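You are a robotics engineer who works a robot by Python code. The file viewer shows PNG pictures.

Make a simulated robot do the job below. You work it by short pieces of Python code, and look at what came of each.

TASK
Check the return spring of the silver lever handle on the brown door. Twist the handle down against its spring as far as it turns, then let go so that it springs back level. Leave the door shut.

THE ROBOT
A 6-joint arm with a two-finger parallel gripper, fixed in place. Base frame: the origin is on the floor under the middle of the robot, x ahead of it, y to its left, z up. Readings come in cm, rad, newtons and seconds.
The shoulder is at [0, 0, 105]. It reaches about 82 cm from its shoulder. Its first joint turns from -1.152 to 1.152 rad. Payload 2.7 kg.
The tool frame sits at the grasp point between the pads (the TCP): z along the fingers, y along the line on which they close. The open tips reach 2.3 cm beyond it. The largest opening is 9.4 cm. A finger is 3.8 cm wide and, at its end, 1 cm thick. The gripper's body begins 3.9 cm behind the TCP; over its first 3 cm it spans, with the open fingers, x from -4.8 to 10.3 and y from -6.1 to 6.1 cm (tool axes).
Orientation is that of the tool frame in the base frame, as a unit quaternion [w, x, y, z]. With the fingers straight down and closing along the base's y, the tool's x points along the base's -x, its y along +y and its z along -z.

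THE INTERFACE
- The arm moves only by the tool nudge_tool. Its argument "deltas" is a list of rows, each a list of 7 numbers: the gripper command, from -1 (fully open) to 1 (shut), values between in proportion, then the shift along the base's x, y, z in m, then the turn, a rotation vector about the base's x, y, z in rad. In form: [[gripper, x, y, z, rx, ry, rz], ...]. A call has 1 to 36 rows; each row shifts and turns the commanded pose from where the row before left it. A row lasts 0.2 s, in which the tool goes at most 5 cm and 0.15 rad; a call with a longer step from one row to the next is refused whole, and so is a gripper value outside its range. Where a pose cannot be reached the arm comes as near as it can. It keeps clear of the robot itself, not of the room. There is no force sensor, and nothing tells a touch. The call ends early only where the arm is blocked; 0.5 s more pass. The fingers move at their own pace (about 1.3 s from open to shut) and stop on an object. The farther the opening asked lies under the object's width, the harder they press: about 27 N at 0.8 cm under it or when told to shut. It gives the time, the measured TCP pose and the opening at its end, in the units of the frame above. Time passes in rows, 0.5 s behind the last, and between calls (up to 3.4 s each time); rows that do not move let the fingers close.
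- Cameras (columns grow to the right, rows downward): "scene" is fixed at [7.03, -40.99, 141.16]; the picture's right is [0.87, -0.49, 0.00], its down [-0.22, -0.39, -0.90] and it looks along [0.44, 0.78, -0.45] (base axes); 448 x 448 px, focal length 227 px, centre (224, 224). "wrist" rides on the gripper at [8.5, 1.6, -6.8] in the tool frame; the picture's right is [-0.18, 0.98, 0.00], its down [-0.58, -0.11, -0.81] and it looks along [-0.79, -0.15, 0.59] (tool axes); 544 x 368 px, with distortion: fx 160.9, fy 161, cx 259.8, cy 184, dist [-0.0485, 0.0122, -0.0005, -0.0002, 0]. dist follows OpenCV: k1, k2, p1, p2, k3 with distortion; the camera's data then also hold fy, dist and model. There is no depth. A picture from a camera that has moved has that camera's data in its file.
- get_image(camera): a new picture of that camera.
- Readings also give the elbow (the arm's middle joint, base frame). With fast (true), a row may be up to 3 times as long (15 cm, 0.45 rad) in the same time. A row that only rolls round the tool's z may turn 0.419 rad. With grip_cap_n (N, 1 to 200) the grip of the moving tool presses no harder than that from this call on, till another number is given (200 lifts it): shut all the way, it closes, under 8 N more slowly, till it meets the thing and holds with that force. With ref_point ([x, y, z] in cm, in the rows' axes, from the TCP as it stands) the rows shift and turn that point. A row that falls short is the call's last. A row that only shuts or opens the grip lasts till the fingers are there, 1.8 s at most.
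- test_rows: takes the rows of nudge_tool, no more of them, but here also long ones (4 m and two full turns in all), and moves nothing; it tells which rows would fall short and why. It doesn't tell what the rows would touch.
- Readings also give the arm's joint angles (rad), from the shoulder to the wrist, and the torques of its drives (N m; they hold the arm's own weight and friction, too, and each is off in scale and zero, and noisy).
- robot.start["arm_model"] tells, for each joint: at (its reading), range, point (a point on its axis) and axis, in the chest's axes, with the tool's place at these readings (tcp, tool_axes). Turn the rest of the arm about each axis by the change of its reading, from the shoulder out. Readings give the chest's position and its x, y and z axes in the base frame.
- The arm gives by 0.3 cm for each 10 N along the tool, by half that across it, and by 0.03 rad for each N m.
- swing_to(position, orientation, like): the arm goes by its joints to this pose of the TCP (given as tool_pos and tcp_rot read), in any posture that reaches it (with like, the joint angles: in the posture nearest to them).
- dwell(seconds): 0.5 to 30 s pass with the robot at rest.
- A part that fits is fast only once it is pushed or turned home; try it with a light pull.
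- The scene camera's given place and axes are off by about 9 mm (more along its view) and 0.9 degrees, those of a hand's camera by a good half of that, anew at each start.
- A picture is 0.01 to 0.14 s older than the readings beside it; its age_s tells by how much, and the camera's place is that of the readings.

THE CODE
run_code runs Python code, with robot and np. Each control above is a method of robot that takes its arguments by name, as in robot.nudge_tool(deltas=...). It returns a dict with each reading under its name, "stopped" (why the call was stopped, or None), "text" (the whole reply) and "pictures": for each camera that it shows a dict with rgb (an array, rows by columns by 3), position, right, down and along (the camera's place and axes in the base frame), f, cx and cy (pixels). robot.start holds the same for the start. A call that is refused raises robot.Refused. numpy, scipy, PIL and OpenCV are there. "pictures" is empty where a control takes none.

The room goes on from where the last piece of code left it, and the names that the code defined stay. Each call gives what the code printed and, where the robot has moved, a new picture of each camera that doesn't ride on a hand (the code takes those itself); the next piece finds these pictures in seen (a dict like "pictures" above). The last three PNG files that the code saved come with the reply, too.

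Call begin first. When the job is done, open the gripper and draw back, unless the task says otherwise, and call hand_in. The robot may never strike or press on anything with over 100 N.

Request:
begin()

```text
The code runs in /workdir/runs/start0.
clock: 0.0
tool_pos: [34.14, 14.64, 121.74]
tcp_rot: [0.0, 0.0, 1.0, 0.0]
grip_width: 9.41
joint angles: [-0.536, 0.059, 0.0, 1.536, 0.0, 1.546, 0.536]
joint torques: [0.37, -7.66, 0.35, -5.49, -0.54, 0.07, -0.09]
elbow: [3.76, 2.63, 136.98]
chest position: [0.07, 0.03, 105.04]
chest axes: [[1.0, 0.0, 0.0], [0.0, 1.0, 0.0], [0.0, 0.0, 1.0]]
at 0 s; pictures: scene
```

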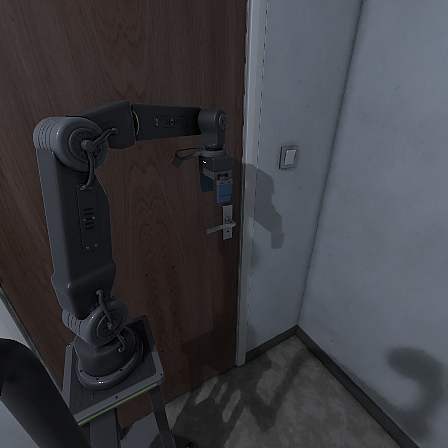

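```python
import numpy as np, cv2
from PIL import Image
s=robot.start
for k,v in s.items():
    if k!='pictures': print(k, v)
def info(p):
    return {k:v for k,v in p.items() if k!='rgb'}
r=robot.get_image(camera='wrist')
print(r['text'])
pw=r['pictures']['wrist']; print(info(pw))
Image.fromarray(pw['rgb']).resize((1088,736),Image.LANCZOS).save('w.png')
ps=robot.get_image(camera='scene')['pictures']['scene']; print(info(ps))
Image.fromarray(ps['rgb']).crop((170,160,290,280)).resize((960,960),Image.LANCZOS).save('s.png')
Image.fromarray(ps['rgb']).resize((896,896),Image.LANCZOS).save('s2.png')
```

```text
stopped None
text clock: 0.0
tool_pos: [34.14, 14.64, 121.74]
tcp_rot: [0.0, 0.0, 1.0, 0.0]
grip_width: 9.41
joint angles: [-0.536, 0.059, 0.0, 1.536, 0.0, 1.546, 0.536]
joint torques: [0.37, -7.66, 0.35, -5.49, -0.54, 0.07, -0.09]
elbow: [3.76, 2.63, 136.98]
chest position: [0.07, 0.03, 105.04]
chest axes: [[1.0, 0.0, 0.0], [0.0, 1.0, 0.0], [0.0, 0.0, 1.0]]
clock 0.0
tool_pos [34.14, 14.64, 121.74]
tcp_rot [0.0, 0.0, 1.0, 0.0]
grip_width 9.41
joint angles [-0.536, 0.059, 0.0, 1.536, 0.0, 1.546, 0.536]
joint torques [0.37, -7.66, 0.35, -5.49, -0.54, 0.07, -0.09]
elbow [3.76, 2.63, 136.98]
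chest position [0.07, 0.03, 105.04]
chest axes [[1.0, 0.0, 0.0], [0.0, 1.0, 0.0], [0.0, 0.0, 1.0]]
arm_model {'at': [-0.53512, 0.05934, 0.0, 1.53519, 0.0, 1.54723, 0.53512], 'range': [[-1.11701, 1.11701], [-1.46608, 2.05949], [0.0, 0.0], [0.03491, 2.56563], [-2.86234, 2.86234], [-2.00713, 2.00713], [-3.00197, 3.00197]], 'point': [[0.0, 0.0, -11.7], [0.0, 0.0, 0.0], [0.49, 0.29, 9.58], [4.06, 2.4, 31.78], [12.92, 7.66, 34.36], [34.11, 14.57, 33.84], [34.11, 14.57, 27.34]], 'axis': [[0.0, 0.0, -1.0], [-0.5099, 0.8602, 0.0], [0.0, 0.0, 0.0], [-0.5099, 0.8602, 0.0], [0.86, 0.5097, -0.0237], [-0.5099, 0.8602, 0.0], [-0.0001, 0.0, -1.0]], 'slides': [False, False, False, False, False, False, False], 'tcp': [34.11, 14.57, 16.64], 'tool_axes': [[-1.0, 0.0, 0.0001], [0.0, 1.0, 0.0], [-0.0001, 0.0, -1.0]]}
taken
{'position': array([ 25.72,  15.99, 128.35]), 'right': array([ 1.843e-01,  9.829e-01, -6.000e-04]), 'down': array([ 0.5808, -0.1085,  0.8069]), 'along': array([ 0.793 , -0.1491, -0.5908]), 'f': 160.9, 'cx': 259.8, 'cy': 184.0, 'fy': 161.0, 'dist': array([-0.0485,  0.0122, -0.0005, -0.0002,  0.    ]), 'model': 'radial', 'age_s': 0.05}
{'position': array([  7.03, -40.99, 141.16]), 'right': array([ 0.8731, -0.4875,  0.    ]), 'down': array([-0.2171, -0.3889, -0.8953]), 'along': array([ 0.4365,  0.7817, -0.4454]), 'f': 226.6, 'cx': 224.0, 'cy': 224.0, 'age_s': 0.039}
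at 0 s; pictures: w.png, s.png, s2.png
```

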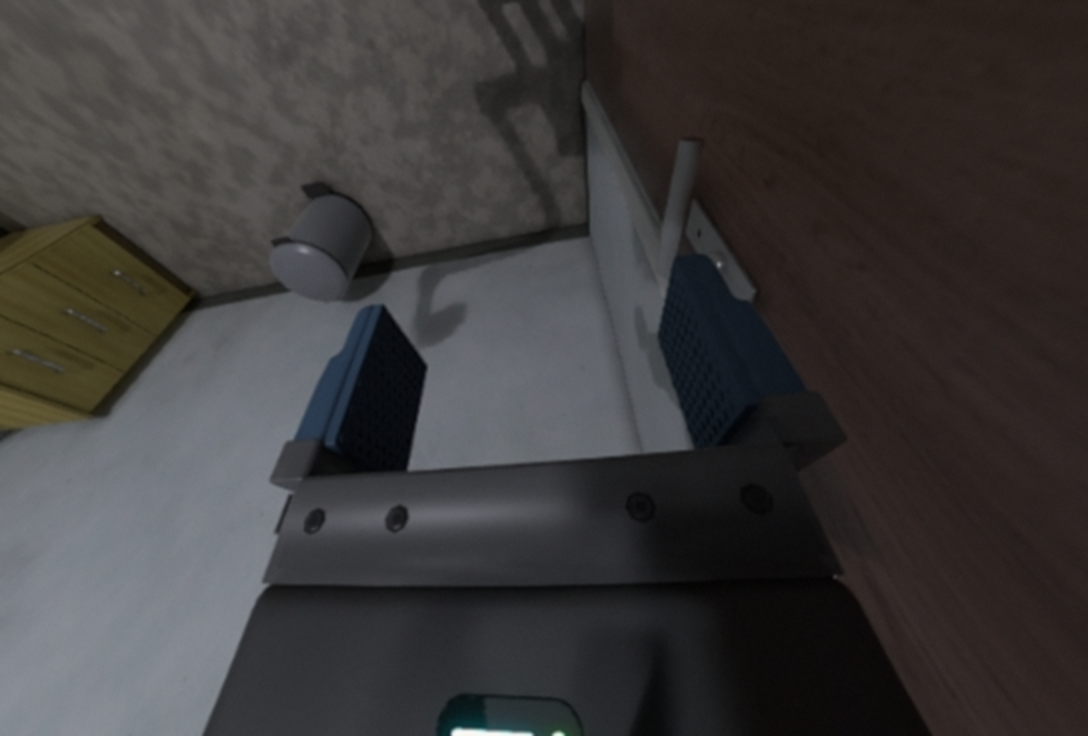

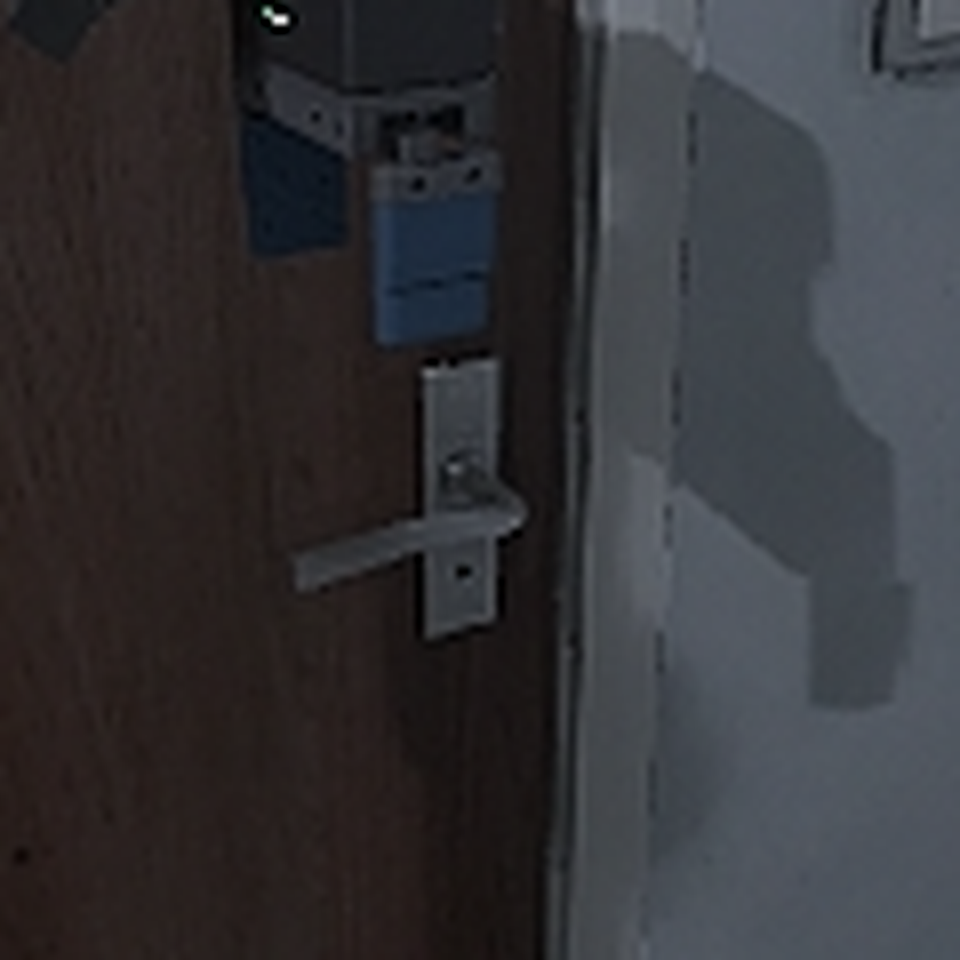

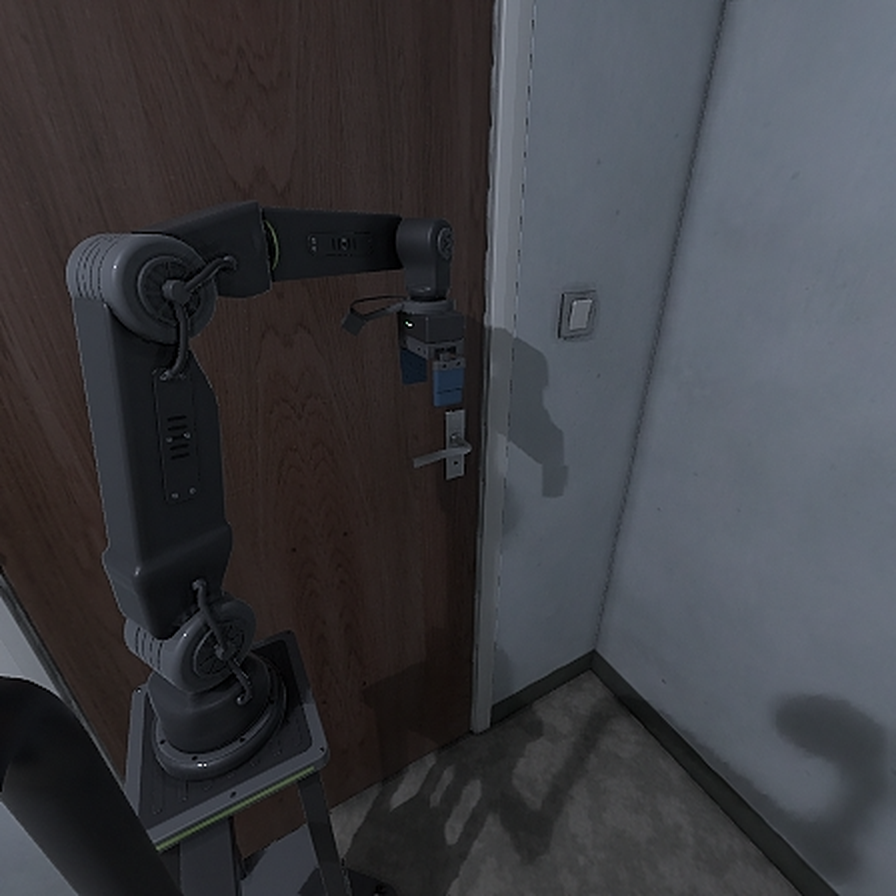

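```python
from scipy.spatial.transform import Rotation as Rot
def ray(p,u,v):
    if 'dist' in p:
        K=np.array([[p['f'],0,p['cx']],[0,p['fy'],p['cy']],[0,0,1]])
        x,y=cv2.undistortPointsIter(np.array([[[u,v]]],float),K,np.array(p['dist']),None,None,(3,100,1e-9))[0,0]
    else:
        x,y=(u-p['cx'])/p['f'],(v-p['cy'])/p['f']
    d=x*np.array(p['right'])+y*np.array(p['down'])+np.array(p['along'])
    return np.array(p['position'],float),d/np.linalg.norm(d)
def proj(p,X):
    X=np.atleast_2d(X)-np.array(p['position'])
    c=np.stack([X@p['right'],X@p['down'],X@p['along']],1)
    if 'dist' in p:
        K=np.array([[p['f'],0,p['cx']],[0,p['fy'],p['cy']],[0,0,1]])
        return cv2.projectPoints(c,np.zeros(3),np.zeros(3),K,np.array(p['dist']))[0][:,0]
    return np.stack([p['cx']+p['f']*c[:,0]/c[:,2],p['cy']+p['f']*c[:,1]/c[:,2]],1)
def tri(rays):
    A=np.zeros((3,3));b=np.zeros(3)
    for o,d in rays:
        M=np.eye(3)-np.outer(d,d);A+=M;b+=M@o
    X=np.linalg.solve(A,b)
    return X,[float(np.linalg.norm(np.cross(X-o,d))) for o,d in rays]
def onplane(r,ax,val):
    o,d=r;return o+d*(val-o[ax])/d[ax]
np.set_printoptions(precision=3,suppress=True)
print('tip',tri([ray(ps,207.5,231.5),ray(pw,345,70.5)]))
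print('plate bl',tri([ray(ps,223.4,240),ray(pw,347,100)]))
print('plate tl',tri([ray(ps,223,206),ray(pw,378,146)]))
print('key',tri([ray(ps,228,231.4),ray(pw,349.5,116.5)]))
for u,v in [(236,366),(166,404),(245,364),(297,334)]:
    print(onplane(ray(ps,u,v),2,0))
for u,v in [(291.5,42),(292,0),(294,114)]:
    print(onplane(ray(pw,u,v),2,0))
Image.fromarray(pw['rgb']).crop((300,50,420,170)).resize((960,960),Image.LANCZOS).point(lambda x:min(255,x*2)).save('w.png')
```

```text
tip (array([ 37.209,  26.7  , 101.119]), [0.5737705376287008, 0.5737705376287033])
plate bl (array([47.193, 32.277, 91.716]), [0.4538034007920235, 0.45380340079202725])
plate tl (array([ 47.572,  32.86 , 107.052]), [0.29679517372517006, 0.2967951737251645])
key (array([49.299, 32.166, 95.286]), [0.550115519043131, 0.5501155190431256])
[55.655 30.846  0.   ]
[11.982 31.941  0.   ]
[61.213 29.163  0.   ]
[105.261  28.926   0.   ]
[54.909 30.509  0.   ]
[37.102 31.388  0.   ]
[104.117  30.891   0.   ]
at 0 s; pictures: w.png
```

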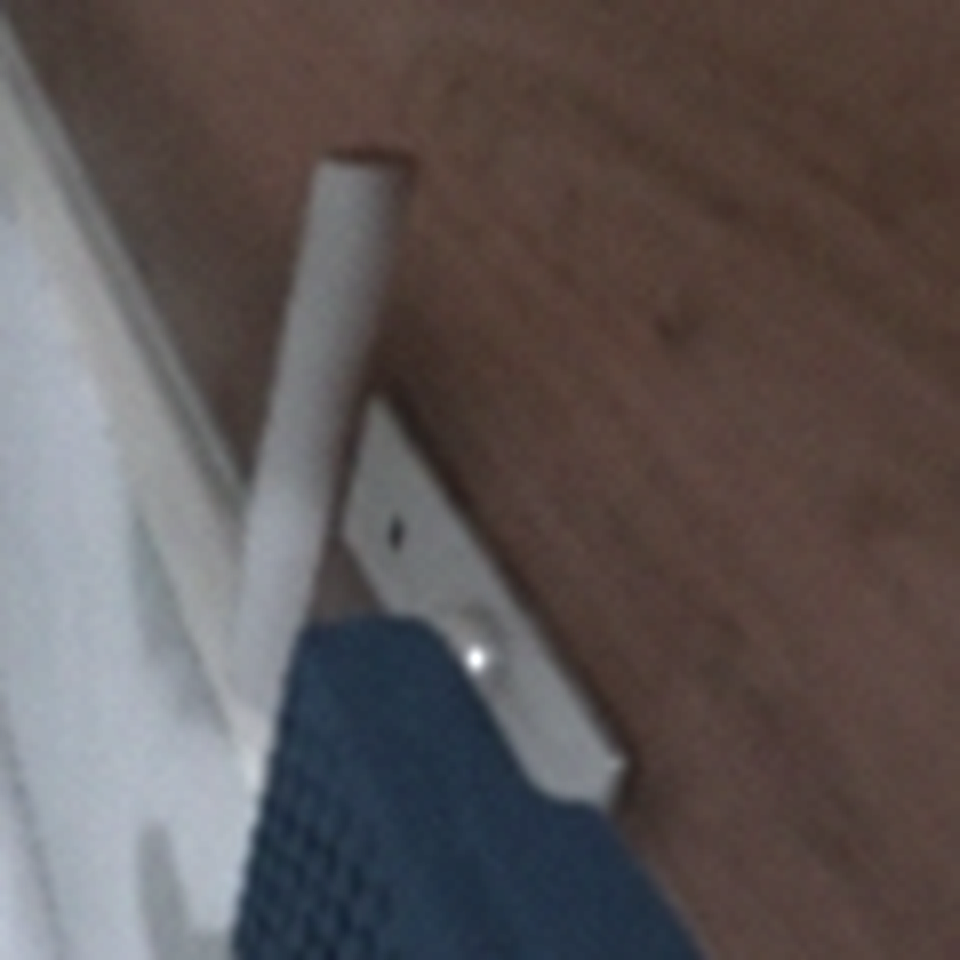

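```python
def R_of(q): return Rot.from_quat([q[1],q[2],q[3],q[0]])
cur={'p':np.array(s['tool_pos'],float),'R':R_of(s['tcp_rot']),'g':-1.0}
def rows_to(p,R,g=None,step=2.5,astep=0.1,frm=None):
    frm=frm or cur
    g=frm['g'] if g is None else g
    dp=np.array(p,float)-frm['p']; rv=(R*frm['R'].inv()).as_rotvec()
    n=int(max(1,np.ceil(np.linalg.norm(dp)/step),np.ceil(np.linalg.norm(rv)/astep)))
    return [[float(g)]+list(map(float,dp/n/100))+list(map(float,rv/n))]*n
def show(r):
    print('t',r['clock'],'pos',r['tool_pos'],'rot',r['tcp_rot'],'w',r['grip_width'],'stop',r['stopped']);print('  q',r['joint angles'],'\n  tau',r['joint torques'])
def go(p,R,g=None,step=2.5,astep=0.1,**kw):
    rows=rows_to(p,R,g,step,astep)
    r=robot.nudge_tool(deltas=rows,**kw)
    cur['p']=np.array(p,float);cur['R']=R;cur['g']=rows[0][0]
    show(r);return r
R0=Rot.from_matrix(np.array([[-1,0,0],[0,0,1],[0,1,0]],float).T)
print(R0.as_matrix())
rows=rows_to([38,10,103],R0)
print(len(rows),robot.test_rows(deltas=rows)['text'])
a={'p':np.array([38,10,103.]),'R':R0,'g':-1}
rows2=rows_to([40,26.7,101],R0,frm=a)
b={'p':np.array([40,26.7,101.]),'R':R0,'g':-1}
Rt=Rot.from_rotvec([0,-1.1,0])
piv=np.array([49.5,26.7,101])
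rows3=rows_to(piv+Rt.apply([-16,0,0]),Rt*R0,frm=b,astep=0.15,step=5)
print(robot.test_rows(deltas=rows+rows2+rows3)['text'])
```

```text
[[-1.  0.  0.]
 [ 0.  0.  1.]
 [ 0.  1.  0.]]
16 every row is in reach
every row is in reach
at 0 s; pictures: scene
```

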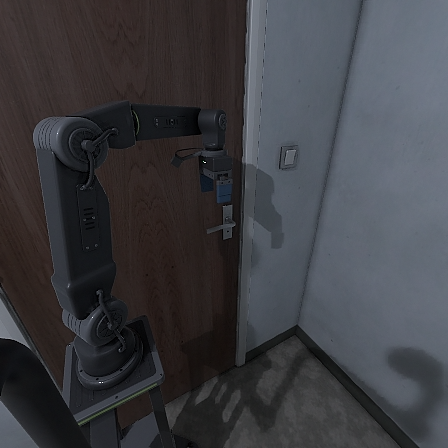

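```python
r=go([38,10,103],R0)
views=[]
def snap(name='w.png',gain=1.5):
    p=robot.get_image(camera='wrist')['pictures']['wrist']
    views.append(p)
    im=np.clip(p['rgb'].astype(float)*gain,0,255).astype(np.uint8)
    Image.fromarray(im).resize((1088,736),Image.LANCZOS).save(name)
    print(len(views)-1,info(p))
    return p
p=snap()
```

```text
t 3.7 pos [37.86, 9.83, 102.85] rot [-0.001, 0.0, 0.706, 0.708] w 9.41 stop None
  q [0.173, 0.616, 0.0, 1.873, 1.436, 1.677, -0.925] 
  tau [0.27, -11.15, 0.45, -2.97, 0.56, 0.7, 0.0]
0 {'position': array([ 29.5 ,   3.03, 104.45]), 'right': array([ 0.186, -0.002,  0.983]), 'down': array([ 0.58 , -0.807, -0.112]), 'along': array([ 0.793,  0.591, -0.149]), 'f': 160.9, 'cx': 259.8, 'cy': 184.0, 'fy': 161.0, 'dist': array([-0.049,  0.012, -0.001, -0.   ,  0.   ]), 'model': 'radial', 'age_s': 0.035}
at 4 s; pictures: scene, w.png
```

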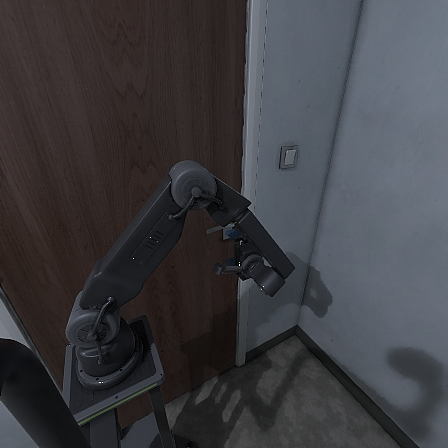

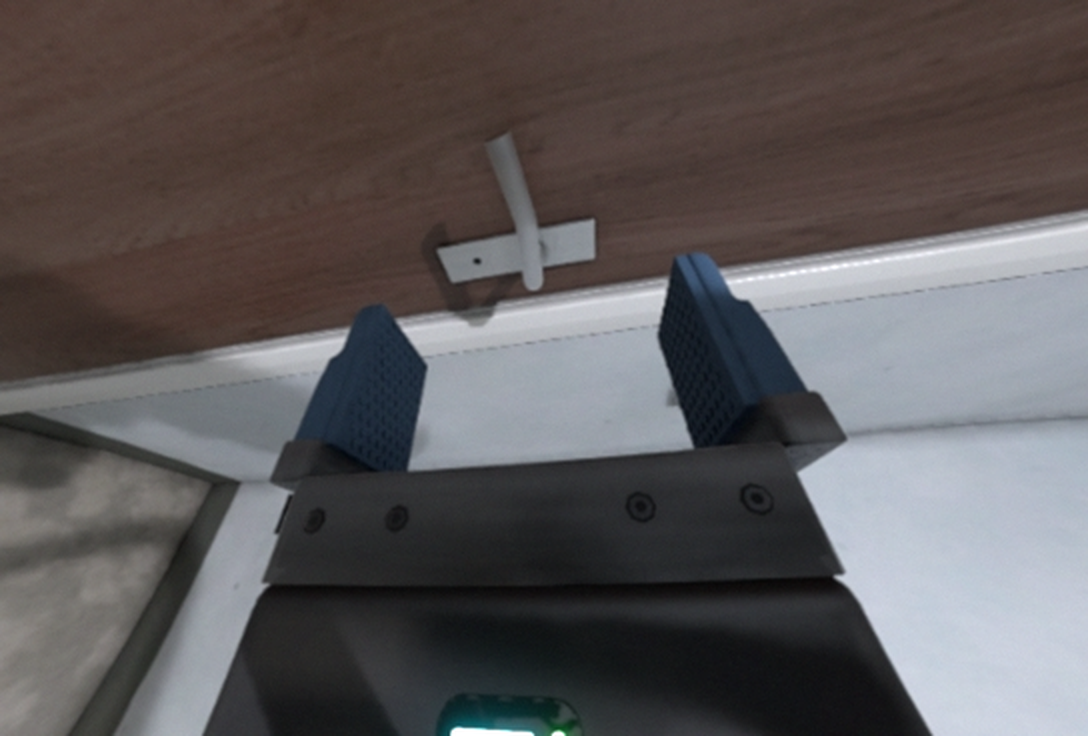

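```python
def crop(p,X,half=70,sc=6,gain=1.6):
    c=proj(p,X)[0]; u0=int(c[0]-half);v0=int(c[1]-half)
    im=Image.fromarray(np.clip(p['rgb'].astype(float)*gain,0,255).astype(np.uint8)).crop((u0,v0,u0+2*half,v0+2*half)).resize((2*half*sc,2*half*sc),Image.BICUBIC)
    print('crop origin',u0,v0,'scale',sc)
    return im,(u0,v0,sc)
crops={}
for i,P in enumerate([[39,19,101],[40,19,109],[40,19,93]]):
    go(P,R0); robot.dwell(seconds=0.5)
    p=snap('tmp.jpg')
    im,o=crop(p,[45,29,101],half=80);crops[len(views)-1]=o
    im.save(f'c{i}.png')
```

```text
t 4.9 pos [38.93, 18.9, 101.0] rot [0.0, 0.001, 0.707, 0.707] w 9.41 stop None
  q [-0.042, 0.674, 0.0, 1.854, 1.604, 1.548, -0.955] 
  tau [0.73, -11.29, 0.38, -2.79, 0.67, 0.77, -0.08]
1 {'position': array([ 30.59,  11.87, 102.54]), 'right': array([0.185, 0.001, 0.983]), 'down': array([ 0.58 , -0.807, -0.109]), 'along': array([ 0.793,  0.59 , -0.149]), 'f': 160.9, 'cx': 259.8, 'cy': 184.0, 'fy': 161.0, 'dist': array([-0.049,  0.012, -0.001, -0.   ,  0.   ]), 'model': 'radial', 'age_s': 0.048}
crop origin 188 64 scale 6
t 6.7 pos [40.0, 18.99, 108.88] rot [0.001, 0.001, 0.708, 0.706] w 9.41 stop None
  q [-0.042, 0.494, 0.0, 1.813, 1.599, 1.538, -0.733] 
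  tau [0.46, -10.48, 0.31, -4.22, 0.92, 0.76, -0.09]
2 {'position': array([ 31.56,  11.9 , 110.48]), 'right': array([0.186, 0.   , 0.983]), 'down': array([ 0.581, -0.806, -0.11 ]), 'along': array([ 0.792,  0.591, -0.15 ]), 'f': 160.9, 'cx': 259.8, 'cy': 184.0, 'fy': 161.0, 'dist': array([-0.049,  0.012, -0.001, -0.   ,  0.   ]), 'model': 'radial', 'age_s': 0.024}
crop origin 130 68 scale 6
t 9.0 pos [39.97, 18.92, 92.82] rot [0.0, 0.001, 0.707, 0.708] w 9.41 stop None
  q [-0.038, 0.916, 0.0, 1.749, 1.606, 1.555, -1.093] 
  tau [0.51, -12.63, 0.44, -1.93, 0.47, 0.79, -0.01]
3 {'position': array([31.55, 11.96, 94.43]), 'right': array([ 0.187, -0.001,  0.982]), 'down': array([ 0.58 , -0.807, -0.111]), 'along': array([ 0.793,  0.591, -0.15 ]), 'f': 160.9, 'cx': 259.8, 'cy': 184.0, 'fy': 161.0, 'dist': array([-0.049,  0.012, -0.001, -0.   ,  0.   ]), 'model': 'radial', 'age_s': 0.048}
crop origin 251 50 scale 6
at 9 s; pictures: scene, c0.png, c1.png, c2.png
```

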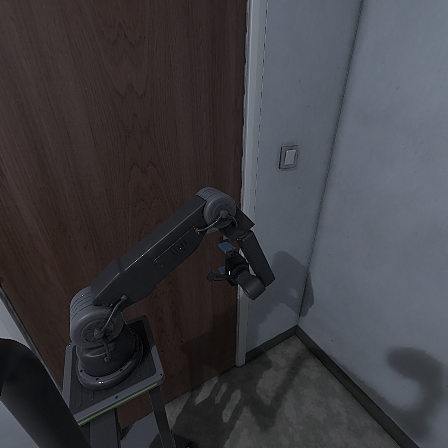

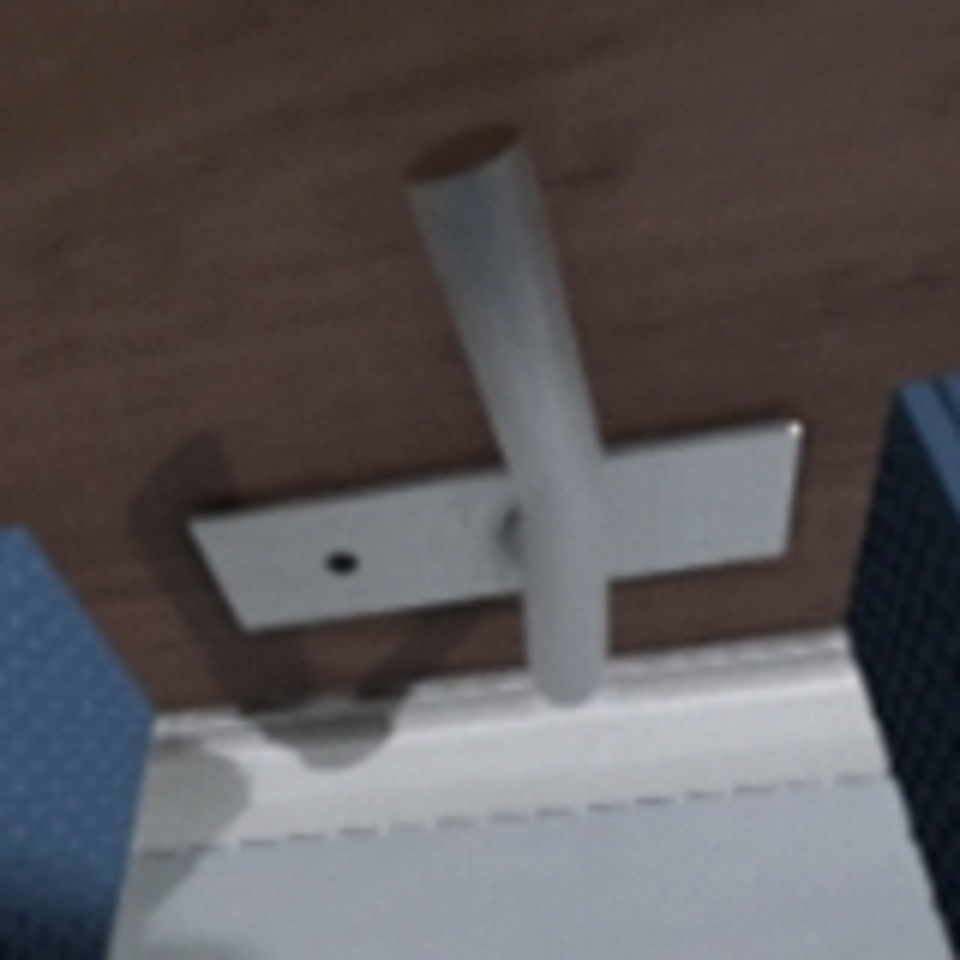

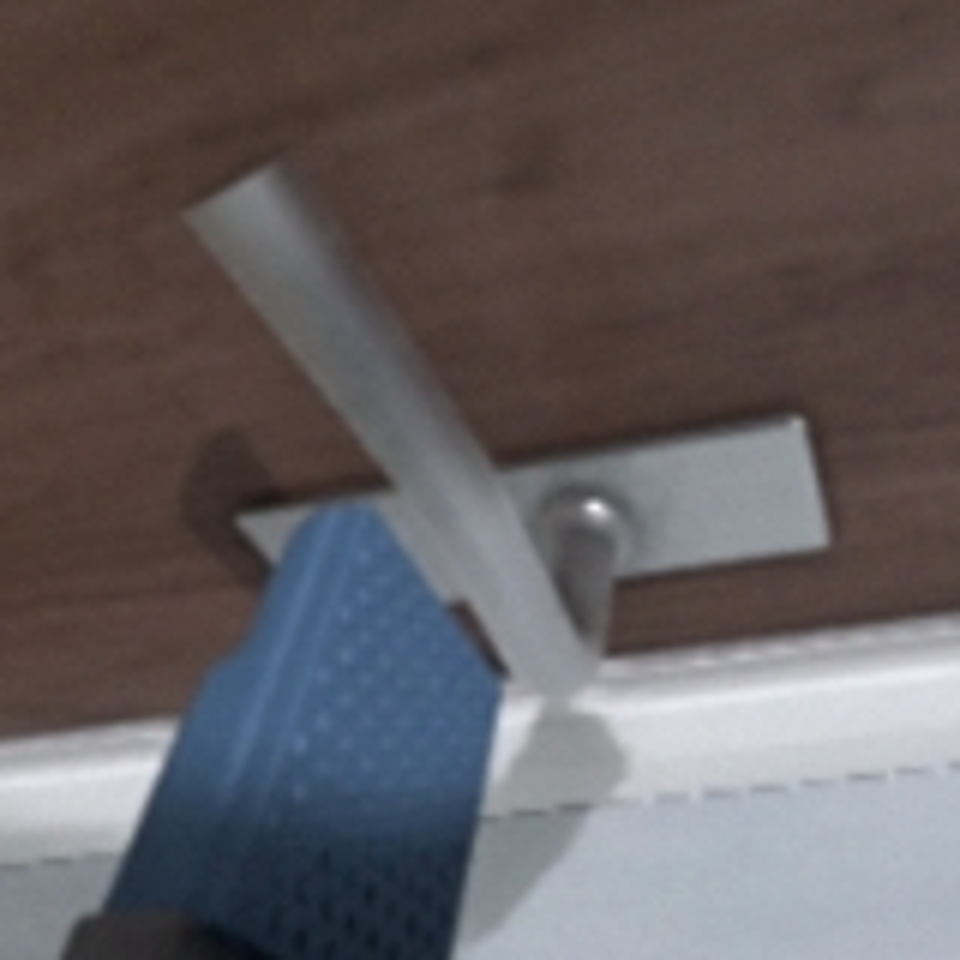

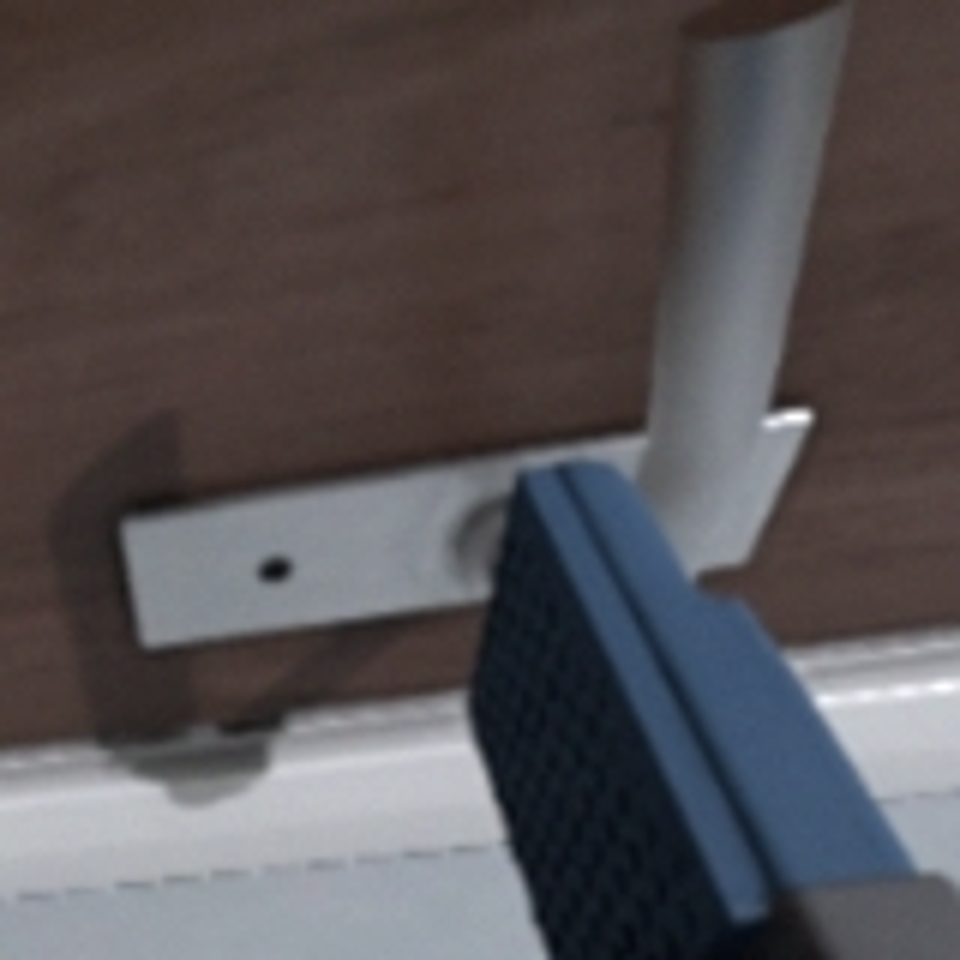

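```python
def cr(i,u,v):
    u0,v0,sc=crops[i];return ray(views[i],u0+(u+.5)/sc-.5,v0+(v+.5)/sc-.5)
def fr(i,u,v): return ray(views[i],(u+.5)/2-.5,(v+.5)/2-.5)
F={'tip':[cr(1,465,155),cr(2,232,187),cr(3,765,15),fr(0,498,139)],
'bl':[cr(1,188,521),cr(2,235,517),cr(3,120,520),fr(0,437,248)],
'br':[cr(1,247,633),cr(3,143,650),fr(0,452,283)],
'tl':[cr(1,803,422),cr(2,803,418),cr(3,815,410),fr(0,595,219)],
'tr':[cr(1,785,553),cr(2,830,545),cr(3,748,563),fr(0,595,259)],
'key':[cr(1,342,563),cr(3,275,570),fr(0,477,261)],
'elbow':[cr(1,567,672),cr(2,555,660),fr(0,533,282)]}
for k,v in F.items():
    X,e=tri(v);print(k,X,np.round(e,2))
print('rose',onplane(cr(2,583,535),1,31.9))
for u,v in [(465,155),(490,250),(520,350),(550,450),(565,560),(567,672)]:
    print(onplane(cr(1,u,v),1,26.5))
for u,v in [(232,187),(290,270),(355,360),(440,475),(500,570),(555,660)]:
    print(onplane(cr(2,u,v),1,26.5))
r=go([40,19,101],R0)
```

```text
tip [ 36.293  25.406 101.835] [0.06 0.1  0.12 0.02]
bl [45.662 30.354 93.343] [0.11 0.1  0.1  0.12]
br [49.806 30.252 93.391] [0.19 0.09 0.1 ]
tl [ 45.543  30.469 108.317] [0.08 0.09 0.09 0.08]
tr [ 49.632  30.336 108.309] [0.05 0.09 0.08 0.09]
key [47.594 30.14  96.813] [0.14 0.07 0.08]
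elbow [ 47.266  25.322 102.328] [0.08 0.06 0.08]
rose [ 49.562  31.9   101.312]
[ 36.777  26.5   101.836]
[ 38.238  26.5   101.991]
[ 40.052  26.5   102.247]
[ 42.222  26.5   102.556]
[ 45.101  26.5   102.61 ]
[ 48.821  26.5   102.372]
[ 36.788  26.5   101.063]
[ 38.175  26.5   101.159]
[ 39.922  26.5   101.315]
[ 42.626  26.5   101.589]
[ 45.352  26.5   101.646]
[ 48.549  26.5   101.663]
t 10.6 pos [39.9, 18.9, 100.83] rot [0.0, 0.002, 0.708, 0.706] w 9.41 stop None
  q [-0.038, 0.689, 0.0, 1.817, 1.602, 1.545, -0.932] 
  tau [0.45, -11.16, 0.21, -3.14, 0.71, 0.87, -0.08]
at 11 s; pictures: scene
```

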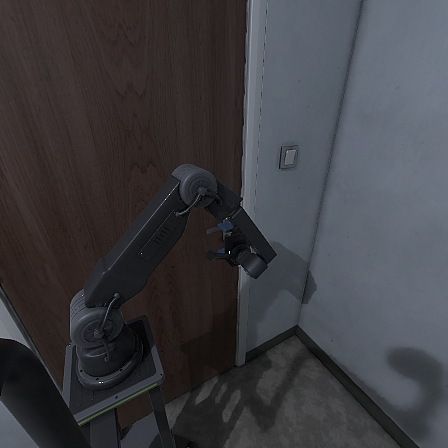

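```python
def Ry(deg): return Rot.from_rotvec([0,np.radians(deg),0])
piv=np.array([47.65,25.35,102.2])
tests=[(np.array([44,18,97.]),Ry(-45)*R0),(np.array([48,18,96.]),Ry(-90)*R0),(np.array([44,18,107.]),Ry(50)*R0)]
f=dict(cur);allr=[]
for P,R in tests:
    rr=rows_to(P,R,frm=f,step=5,astep=0.15);allr+=rr;f={'p':P,'R':R,'g':-1}
print(len(allr),robot.test_rows(deltas=allr)['text'])
for i,(P,R) in enumerate(tests):
    go(P,R,astep=0.14); robot.dwell(seconds=0.5)
    p=snap('tmp.jpg')
    im,o=crop(p,[46,29,101],half=80);crops[len(views)-1]=o
    im.save(f'c{i}.png')
```

```text
29 every row is in reach
t 12.2 pos [43.84, 17.88, 96.9] rot [0.269, -0.272, 0.653, 0.653] w 9.41 stop None
  q [-0.014, 0.867, 0.0, 1.623, 1.578, 1.566, -1.703] 
  tau [0.38, -12.68, 0.26, -3.11, 0.65, 0.72, 0.0]
4 {'position': array([36.82, 10.79, 91.9 ]), 'right': array([-0.56 , -0.002,  0.828]), 'down': array([ 0.493, -0.804,  0.332]), 'along': array([0.665, 0.594, 0.452]), 'f': 160.9, 'cx': 259.8, 'cy': 184.0, 'fy': 161.0, 'dist': array([-0.049,  0.012, -0.001, -0.   ,  0.   ]), 'model': 'radial', 'age_s': 0.052}
crop origin 197 49 scale 6
t 14.3 pos [47.97, 17.81, 95.84] rot [-0.499, 0.501, -0.499, -0.5] w 9.41 stop None
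  q [-0.014, 0.967, 0.0, 1.435, 1.576, 1.562, -2.402] 
  tau [0.64, -14.22, 0.26, -3.49, 0.72, 0.73, -0.04]
5 {'position': array([46.54, 10.88, 87.33]), 'right': array([-0.983, -0.004,  0.185]), 'down': array([ 0.113, -0.805,  0.582]), 'along': array([0.147, 0.593, 0.792]), 'f': 160.9, 'cx': 259.8, 'cy': 184.0, 'fy': 161.0, 'dist': array([-0.049,  0.012, -0.001, -0.   ,  0.   ]), 'model': 'radial', 'age_s': 0.043}
crop origin 202 54 scale 6
t 19.1 pos [44.0, 17.94, 106.82] rot [-0.299, 0.3, 0.64, 0.641] w 9.41 stop None
  q [-0.014, 0.63, 0.0, 1.653, 1.581, 1.56, 0.162] 
  tau [0.65, -11.59, 0.33, -4.28, 0.75, 0.75, -0.05]
6 {'position': array([ 39.87,  10.85, 114.19]), 'right': array([ 0.872, -0.003,  0.49 ]), 'down': array([ 0.288, -0.806, -0.516]), 'along': array([ 0.397,  0.591, -0.702]), 'f': 160.9, 'cx': 259.8, 'cy': 184.0, 'fy': 161.0, 'dist': array([-0.049,  0.012, -0.001, -0.   ,  0.   ]), 'model': 'radial', 'age_s': 0.04}
crop origin 171 60 scale 6
at 20 s; pictures: scene, c0.png, c1.png, c2.png
```

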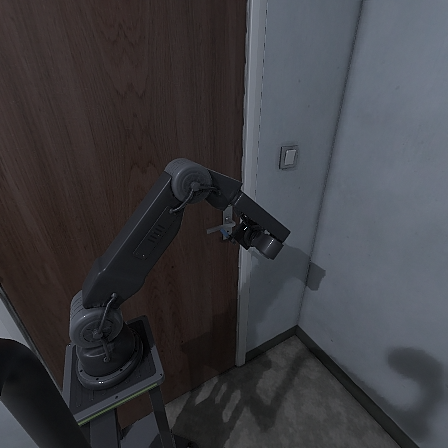

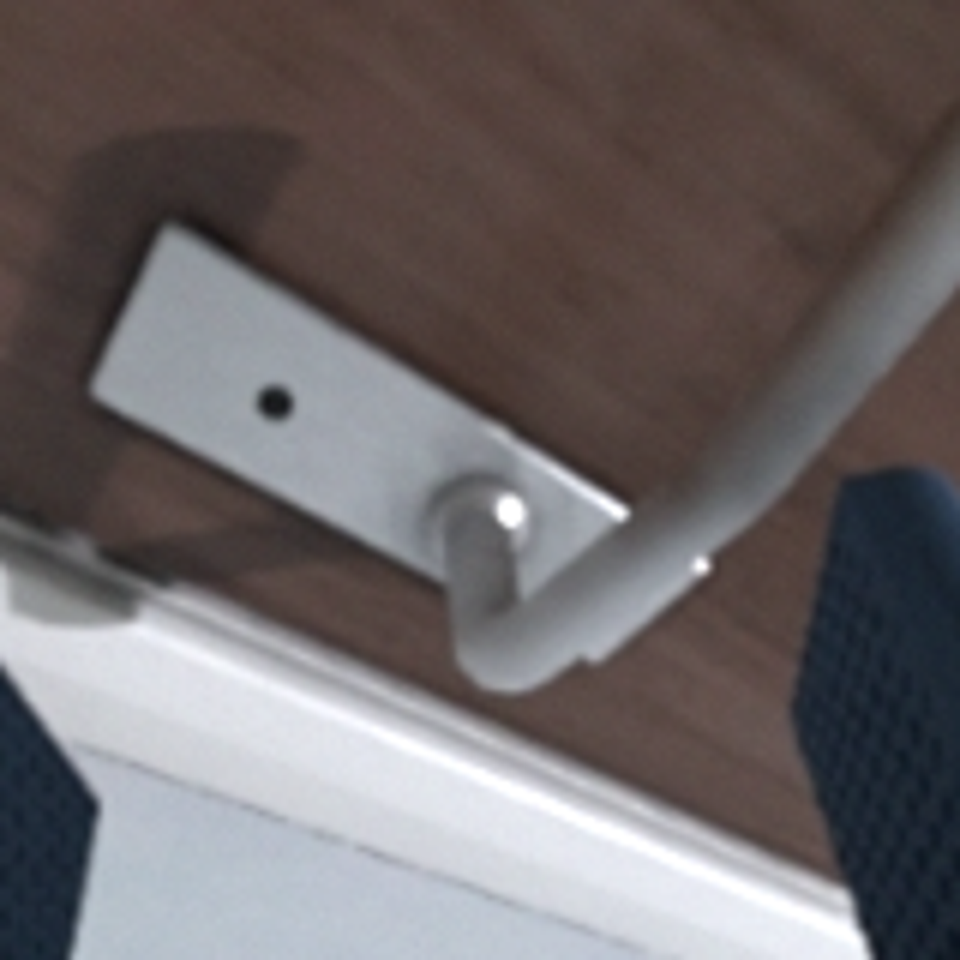

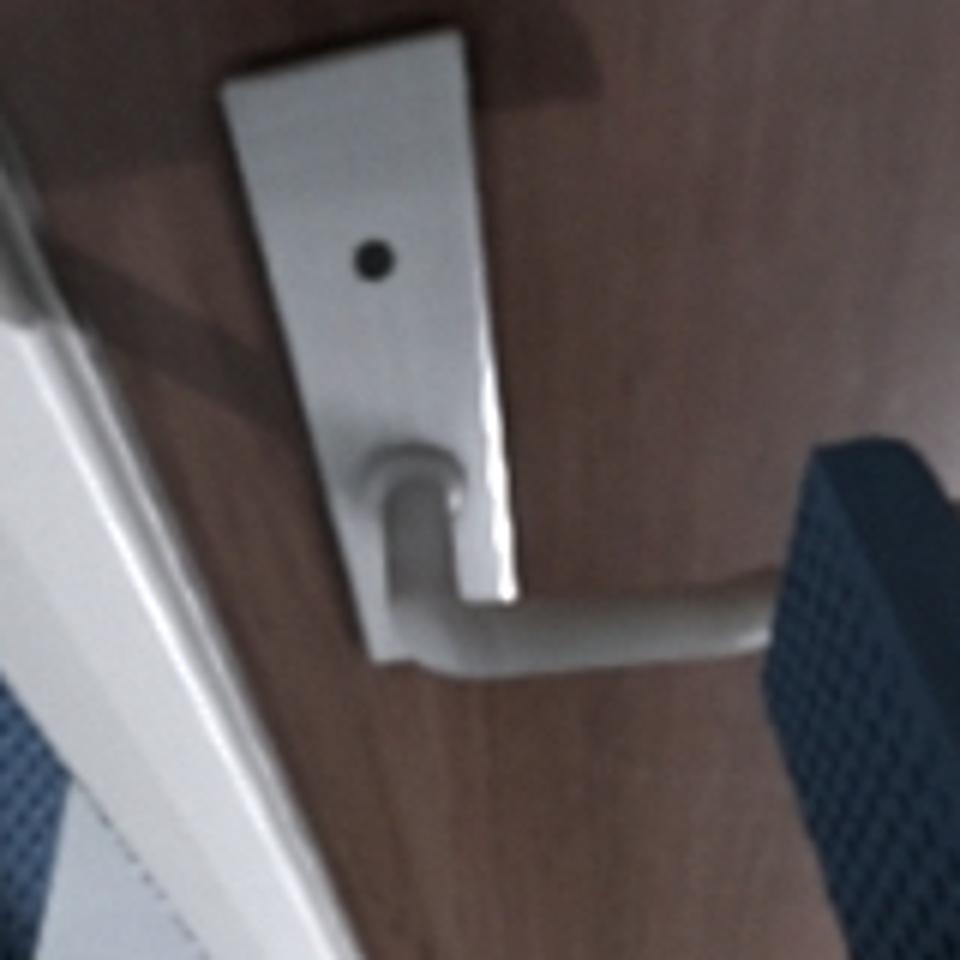

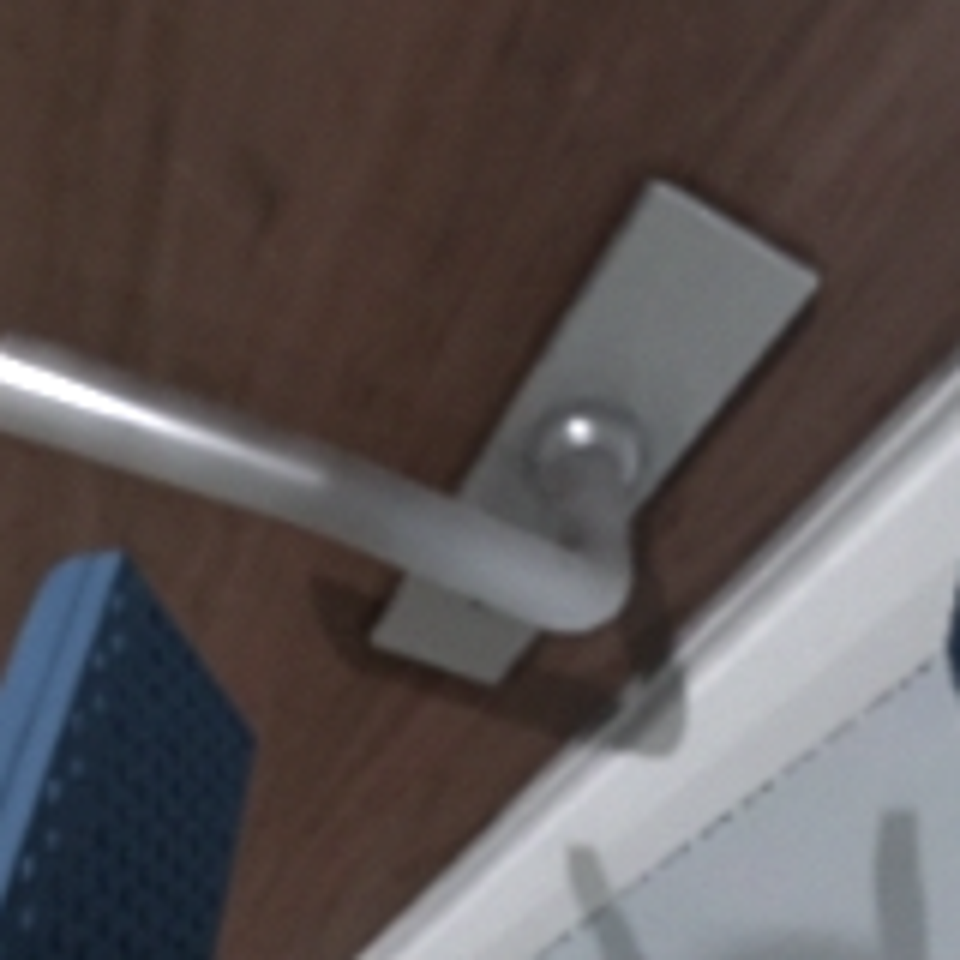

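```python
from scipy.optimize import least_squares
def cp(i,u,v):
    u0,v0,sc=crops[i];return (i,u0+(u+.5)/sc-.5,v0+(v+.5)/sc-.5)
def fp(i,u,v): return (i,(u+.5)/2-.5,(v+.5)/2-.5)
V={i:p for i,p in enumerate(views)};V[-1]=pw
O={'tip':[cp(1,465,155),cp(2,232,187),cp(3,765,15),fp(0,498,139),(-1,345.3,69.3)],
'bl':[cp(1,188,521),cp(2,235,517),cp(3,120,520),fp(0,437,248),cp(4,170,218),cp(5,461,30),cp(6,370,640),(-1,346.5,99)],
'br':[cp(1,247,633),cp(3,143,650),fp(0,452,283),cp(4,88,393),cp(5,221,87),cp(6,495,687),(-1,342.2,116.2)],
'tl':[cp(1,803,422),cp(2,803,418),cp(3,815,410),fp(0,595,219),cp(4,710,567),cp(6,655,180),(-1,378,145)],
'tr':[cp(1,785,553),cp(2,830,545),cp(3,748,563),fp(0,595,259),cp(4,597,663),cp(5,373,662),cp(6,820,280)],
'key':[cp(1,342,563),cp(3,275,570),fp(0,477,261),cp(4,275,403),cp(5,373,260),(-1,349,116.1)],
'rose':[cp(2,585,527),cp(4,478,520),cp(5,413,488),cp(6,585,452)]}
def corr(p,d):
    M=np.stack([p['right'],p['down'],p['along']],1)
    M2=M@Rot.from_rotvec(d[3:6]).as_matrix()
    q=dict(p);q['position']=p['position']+M@d[:3];q['right'],q['down'],q['along']=M2.T
    return q
names=list(O)
X0=np.concatenate([tri([ray(V[i],u,v) for i,u,v in O[k]])[0] for k in names])
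def res(x):
    d=x[:6];out=[d[:3]/0.4*0.5,d[3:]/0.008*0.5]
    for j,k in enumerate(names):
        for i,u,v in O[k]:
            out.append(proj(corr(V[i],d),x[6+3*j:9+3*j])[0]-[u,v])
    return np.concatenate(out)
sol=least_squares(res,np.r_[np.zeros(6),X0]);dcam=sol.x[:6]
print('d',dcam,'rms',np.sqrt(np.mean(sol.fun**2)))
PT={k:sol.x[6+3*j:9+3*j] for j,k in enumerate(names)}
for k in names:print(k,PT[k])
# finger corners check
c={'position':np.array([8.5,1.6,-6.8])}
Rm=R_of(s['tcp_rot']);
for sy in(-1,1):
  for sx in(-1,1):
    X=np.array(s['tool_pos'])+Rm.apply([1.9*sx,4.7*sy,2.3]);print(sx,sy,proj(pw,X)*2+.5,proj(corr(pw,dcam),X)*2+.5)
r=go([40,18,102],R0,astep=0.14)
```

```text
d [-0.248 -0.511  0.507 -0.006 -0.006  0.01 ] rms 0.44354462741934675
tip [ 36.441  26.103 101.555]
bl [45.776 31.028 92.964]
br [49.959 30.907 92.943]
tl [ 45.819  31.056 107.915]
tr [ 49.959  30.973 107.89 ]
key [47.896 30.9   96.4  ]
rose [ 47.886  30.838 101.878]
-1 -1 [[429.847 356.432]] [[434.335 366.851]]
1 -1 [[386.925 291.258]] [[389.296 302.198]]
-1 1 [[648.265 330.017]] [[661.743 338.183]]
1 1 [[663.606 248.239]] [[680.997 255.043]]
t 21.3 pos [40.1, 17.98, 101.91] rot [0.0, -0.002, 0.708, 0.707] w 9.41 stop None
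  q [-0.017, 0.668, 0.0, 1.812, 1.581, 1.56, -0.911] 
  tau [0.28, -11.94, 0.41, -3.67, 0.61, 0.68, 0.0]
at 21 s; pictures: scene
```

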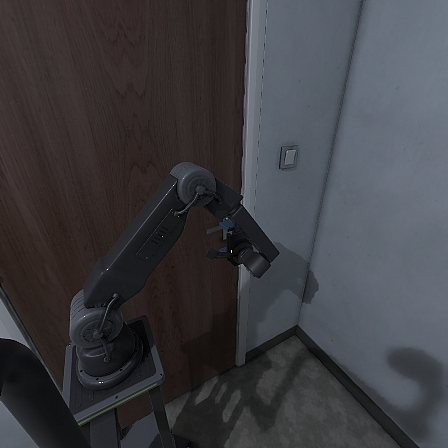

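```python
def crc(i,u,v):
    _,a,b=cp(i,u,v);return ray(corr(V[i],dcam),a,b)
for i,pts in [(1,[(465,155),(490,250),(520,350),(550,450),(565,560)]),(2,[(232,187),(290,270),(355,360),(440,475),(500,570)]),(3,[(765,15),(755,130),(735,270),(708,420)]),(4,[(930,230),(840,340),(750,465),(660,555),(560,630)]),(6,[(10,378),(150,430),(300,480),(430,530),(540,575)]),(5,[(750,615),(650,628),(520,638)])]:
    print(i,[np.round(onplane(crc(i,u,v),1,26.05),2)[[0,2]].tolist() for u,v in pts])
robot.dwell(seconds=0.5)
p=snap(); ref=p
ref_scene=robot.get_image(camera='scene')['pictures']['scene']
```

```text
1 [[36.44, 101.61], [37.8, 101.74], [39.48, 101.96], [41.5, 102.22], [44.19, 102.24]]
2 [[36.42, 101.54], [37.71, 101.61], [39.32, 101.73], [41.83, 101.95], [44.36, 101.96]]
3 [[36.4, 101.5], [37.63, 101.81], [39.41, 102.16], [41.8, 102.55]]
4 [[37.59, 101.66], [39.34, 101.98], [41.62, 102.59], [43.87, 102.73], [46.35, 102.44]]
6 [[36.5, 101.61], [38.82, 101.64], [41.52, 101.82], [44.14, 101.85], [46.62, 101.81]]
5 [[41.24, 102.83], [43.29, 102.8], [46.01, 102.55]]
7 {'position': array([ 31.68,  10.88, 103.4 ]), 'right': array([0.183, 0.003, 0.983]), 'down': array([ 0.582, -0.806, -0.106]), 'along': array([ 0.792,  0.592, -0.15 ]), 'f': 160.9, 'cx': 259.8, 'cy': 184.0, 'fy': 161.0, 'dist': array([-0.049,  0.012, -0.001, -0.   ,  0.   ]), 'model': 'radial', 'age_s': 0.048}
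at 22 s; pictures: scene, w.png
```

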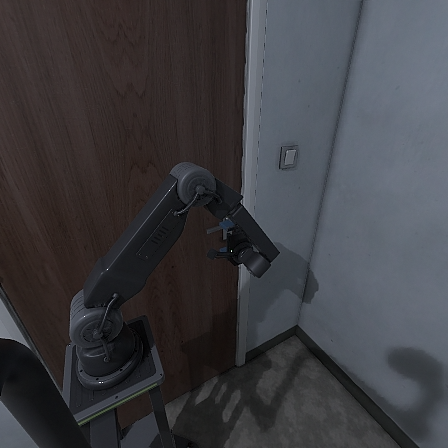

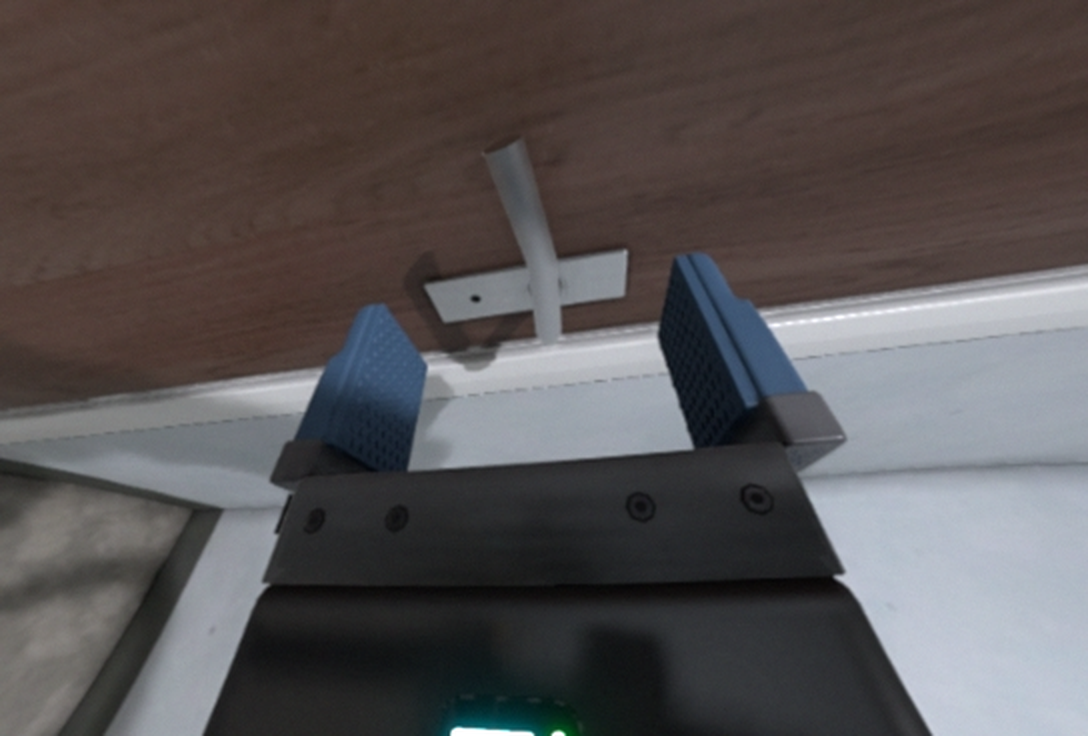

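```python
piv=np.array([47.89,25.85,101.88])
G=np.array([39.1,25.85,101.95]); RG=Ry(-7)*R0
r=go([39.1,20,101.95],RG)
r=go(G,RG,step=1.2)
r=robot.dwell(seconds=0.5);show(r)
p=snap()
```

```text
t 22.6 pos [39.11, 20.07, 101.75] rot [0.041, -0.042, 0.706, 0.706] w 9.41 stop None
  q [-0.065, 0.654, 0.0, 1.843, 1.621, 1.532, -1.047] 
  tau [0.36, -11.62, 0.29, -3.22, 0.61, 0.72, -0.01]
t 24.0 pos [39.11, 25.78, 101.85] rot [0.04, -0.042, 0.706, 0.706] w 9.41 stop None
  q [-0.197, 0.668, 0.0, 1.812, 1.724, 1.452, -1.035] 
  tau [0.45, -12.03, 0.48, -3.35, 0.79, 0.73, -0.06]
t 24.5 pos [39.13, 25.74, 101.87] rot [0.04, -0.042, 0.706, 0.706] w 9.41 stop None
  q [-0.197, 0.668, 0.0, 1.812, 1.724, 1.452, -1.035] 
  tau [0.36, -11.71, 0.41, -3.43, 0.75, 0.8, -0.06]
8 {'position': array([ 30.61,  18.7 , 102.34]), 'right': array([0.068, 0.002, 0.998]), 'down': array([ 0.591, -0.805, -0.039]), 'along': array([ 0.803,  0.593, -0.056]), 'f': 160.9, 'cx': 259.8, 'cy': 184.0, 'fy': 161.0, 'dist': array([-0.049,  0.012, -0.001, -0.   ,  0.   ]), 'model': 'radial', 'age_s': 0.036}
at 25 s; pictures: scene, w.png
```

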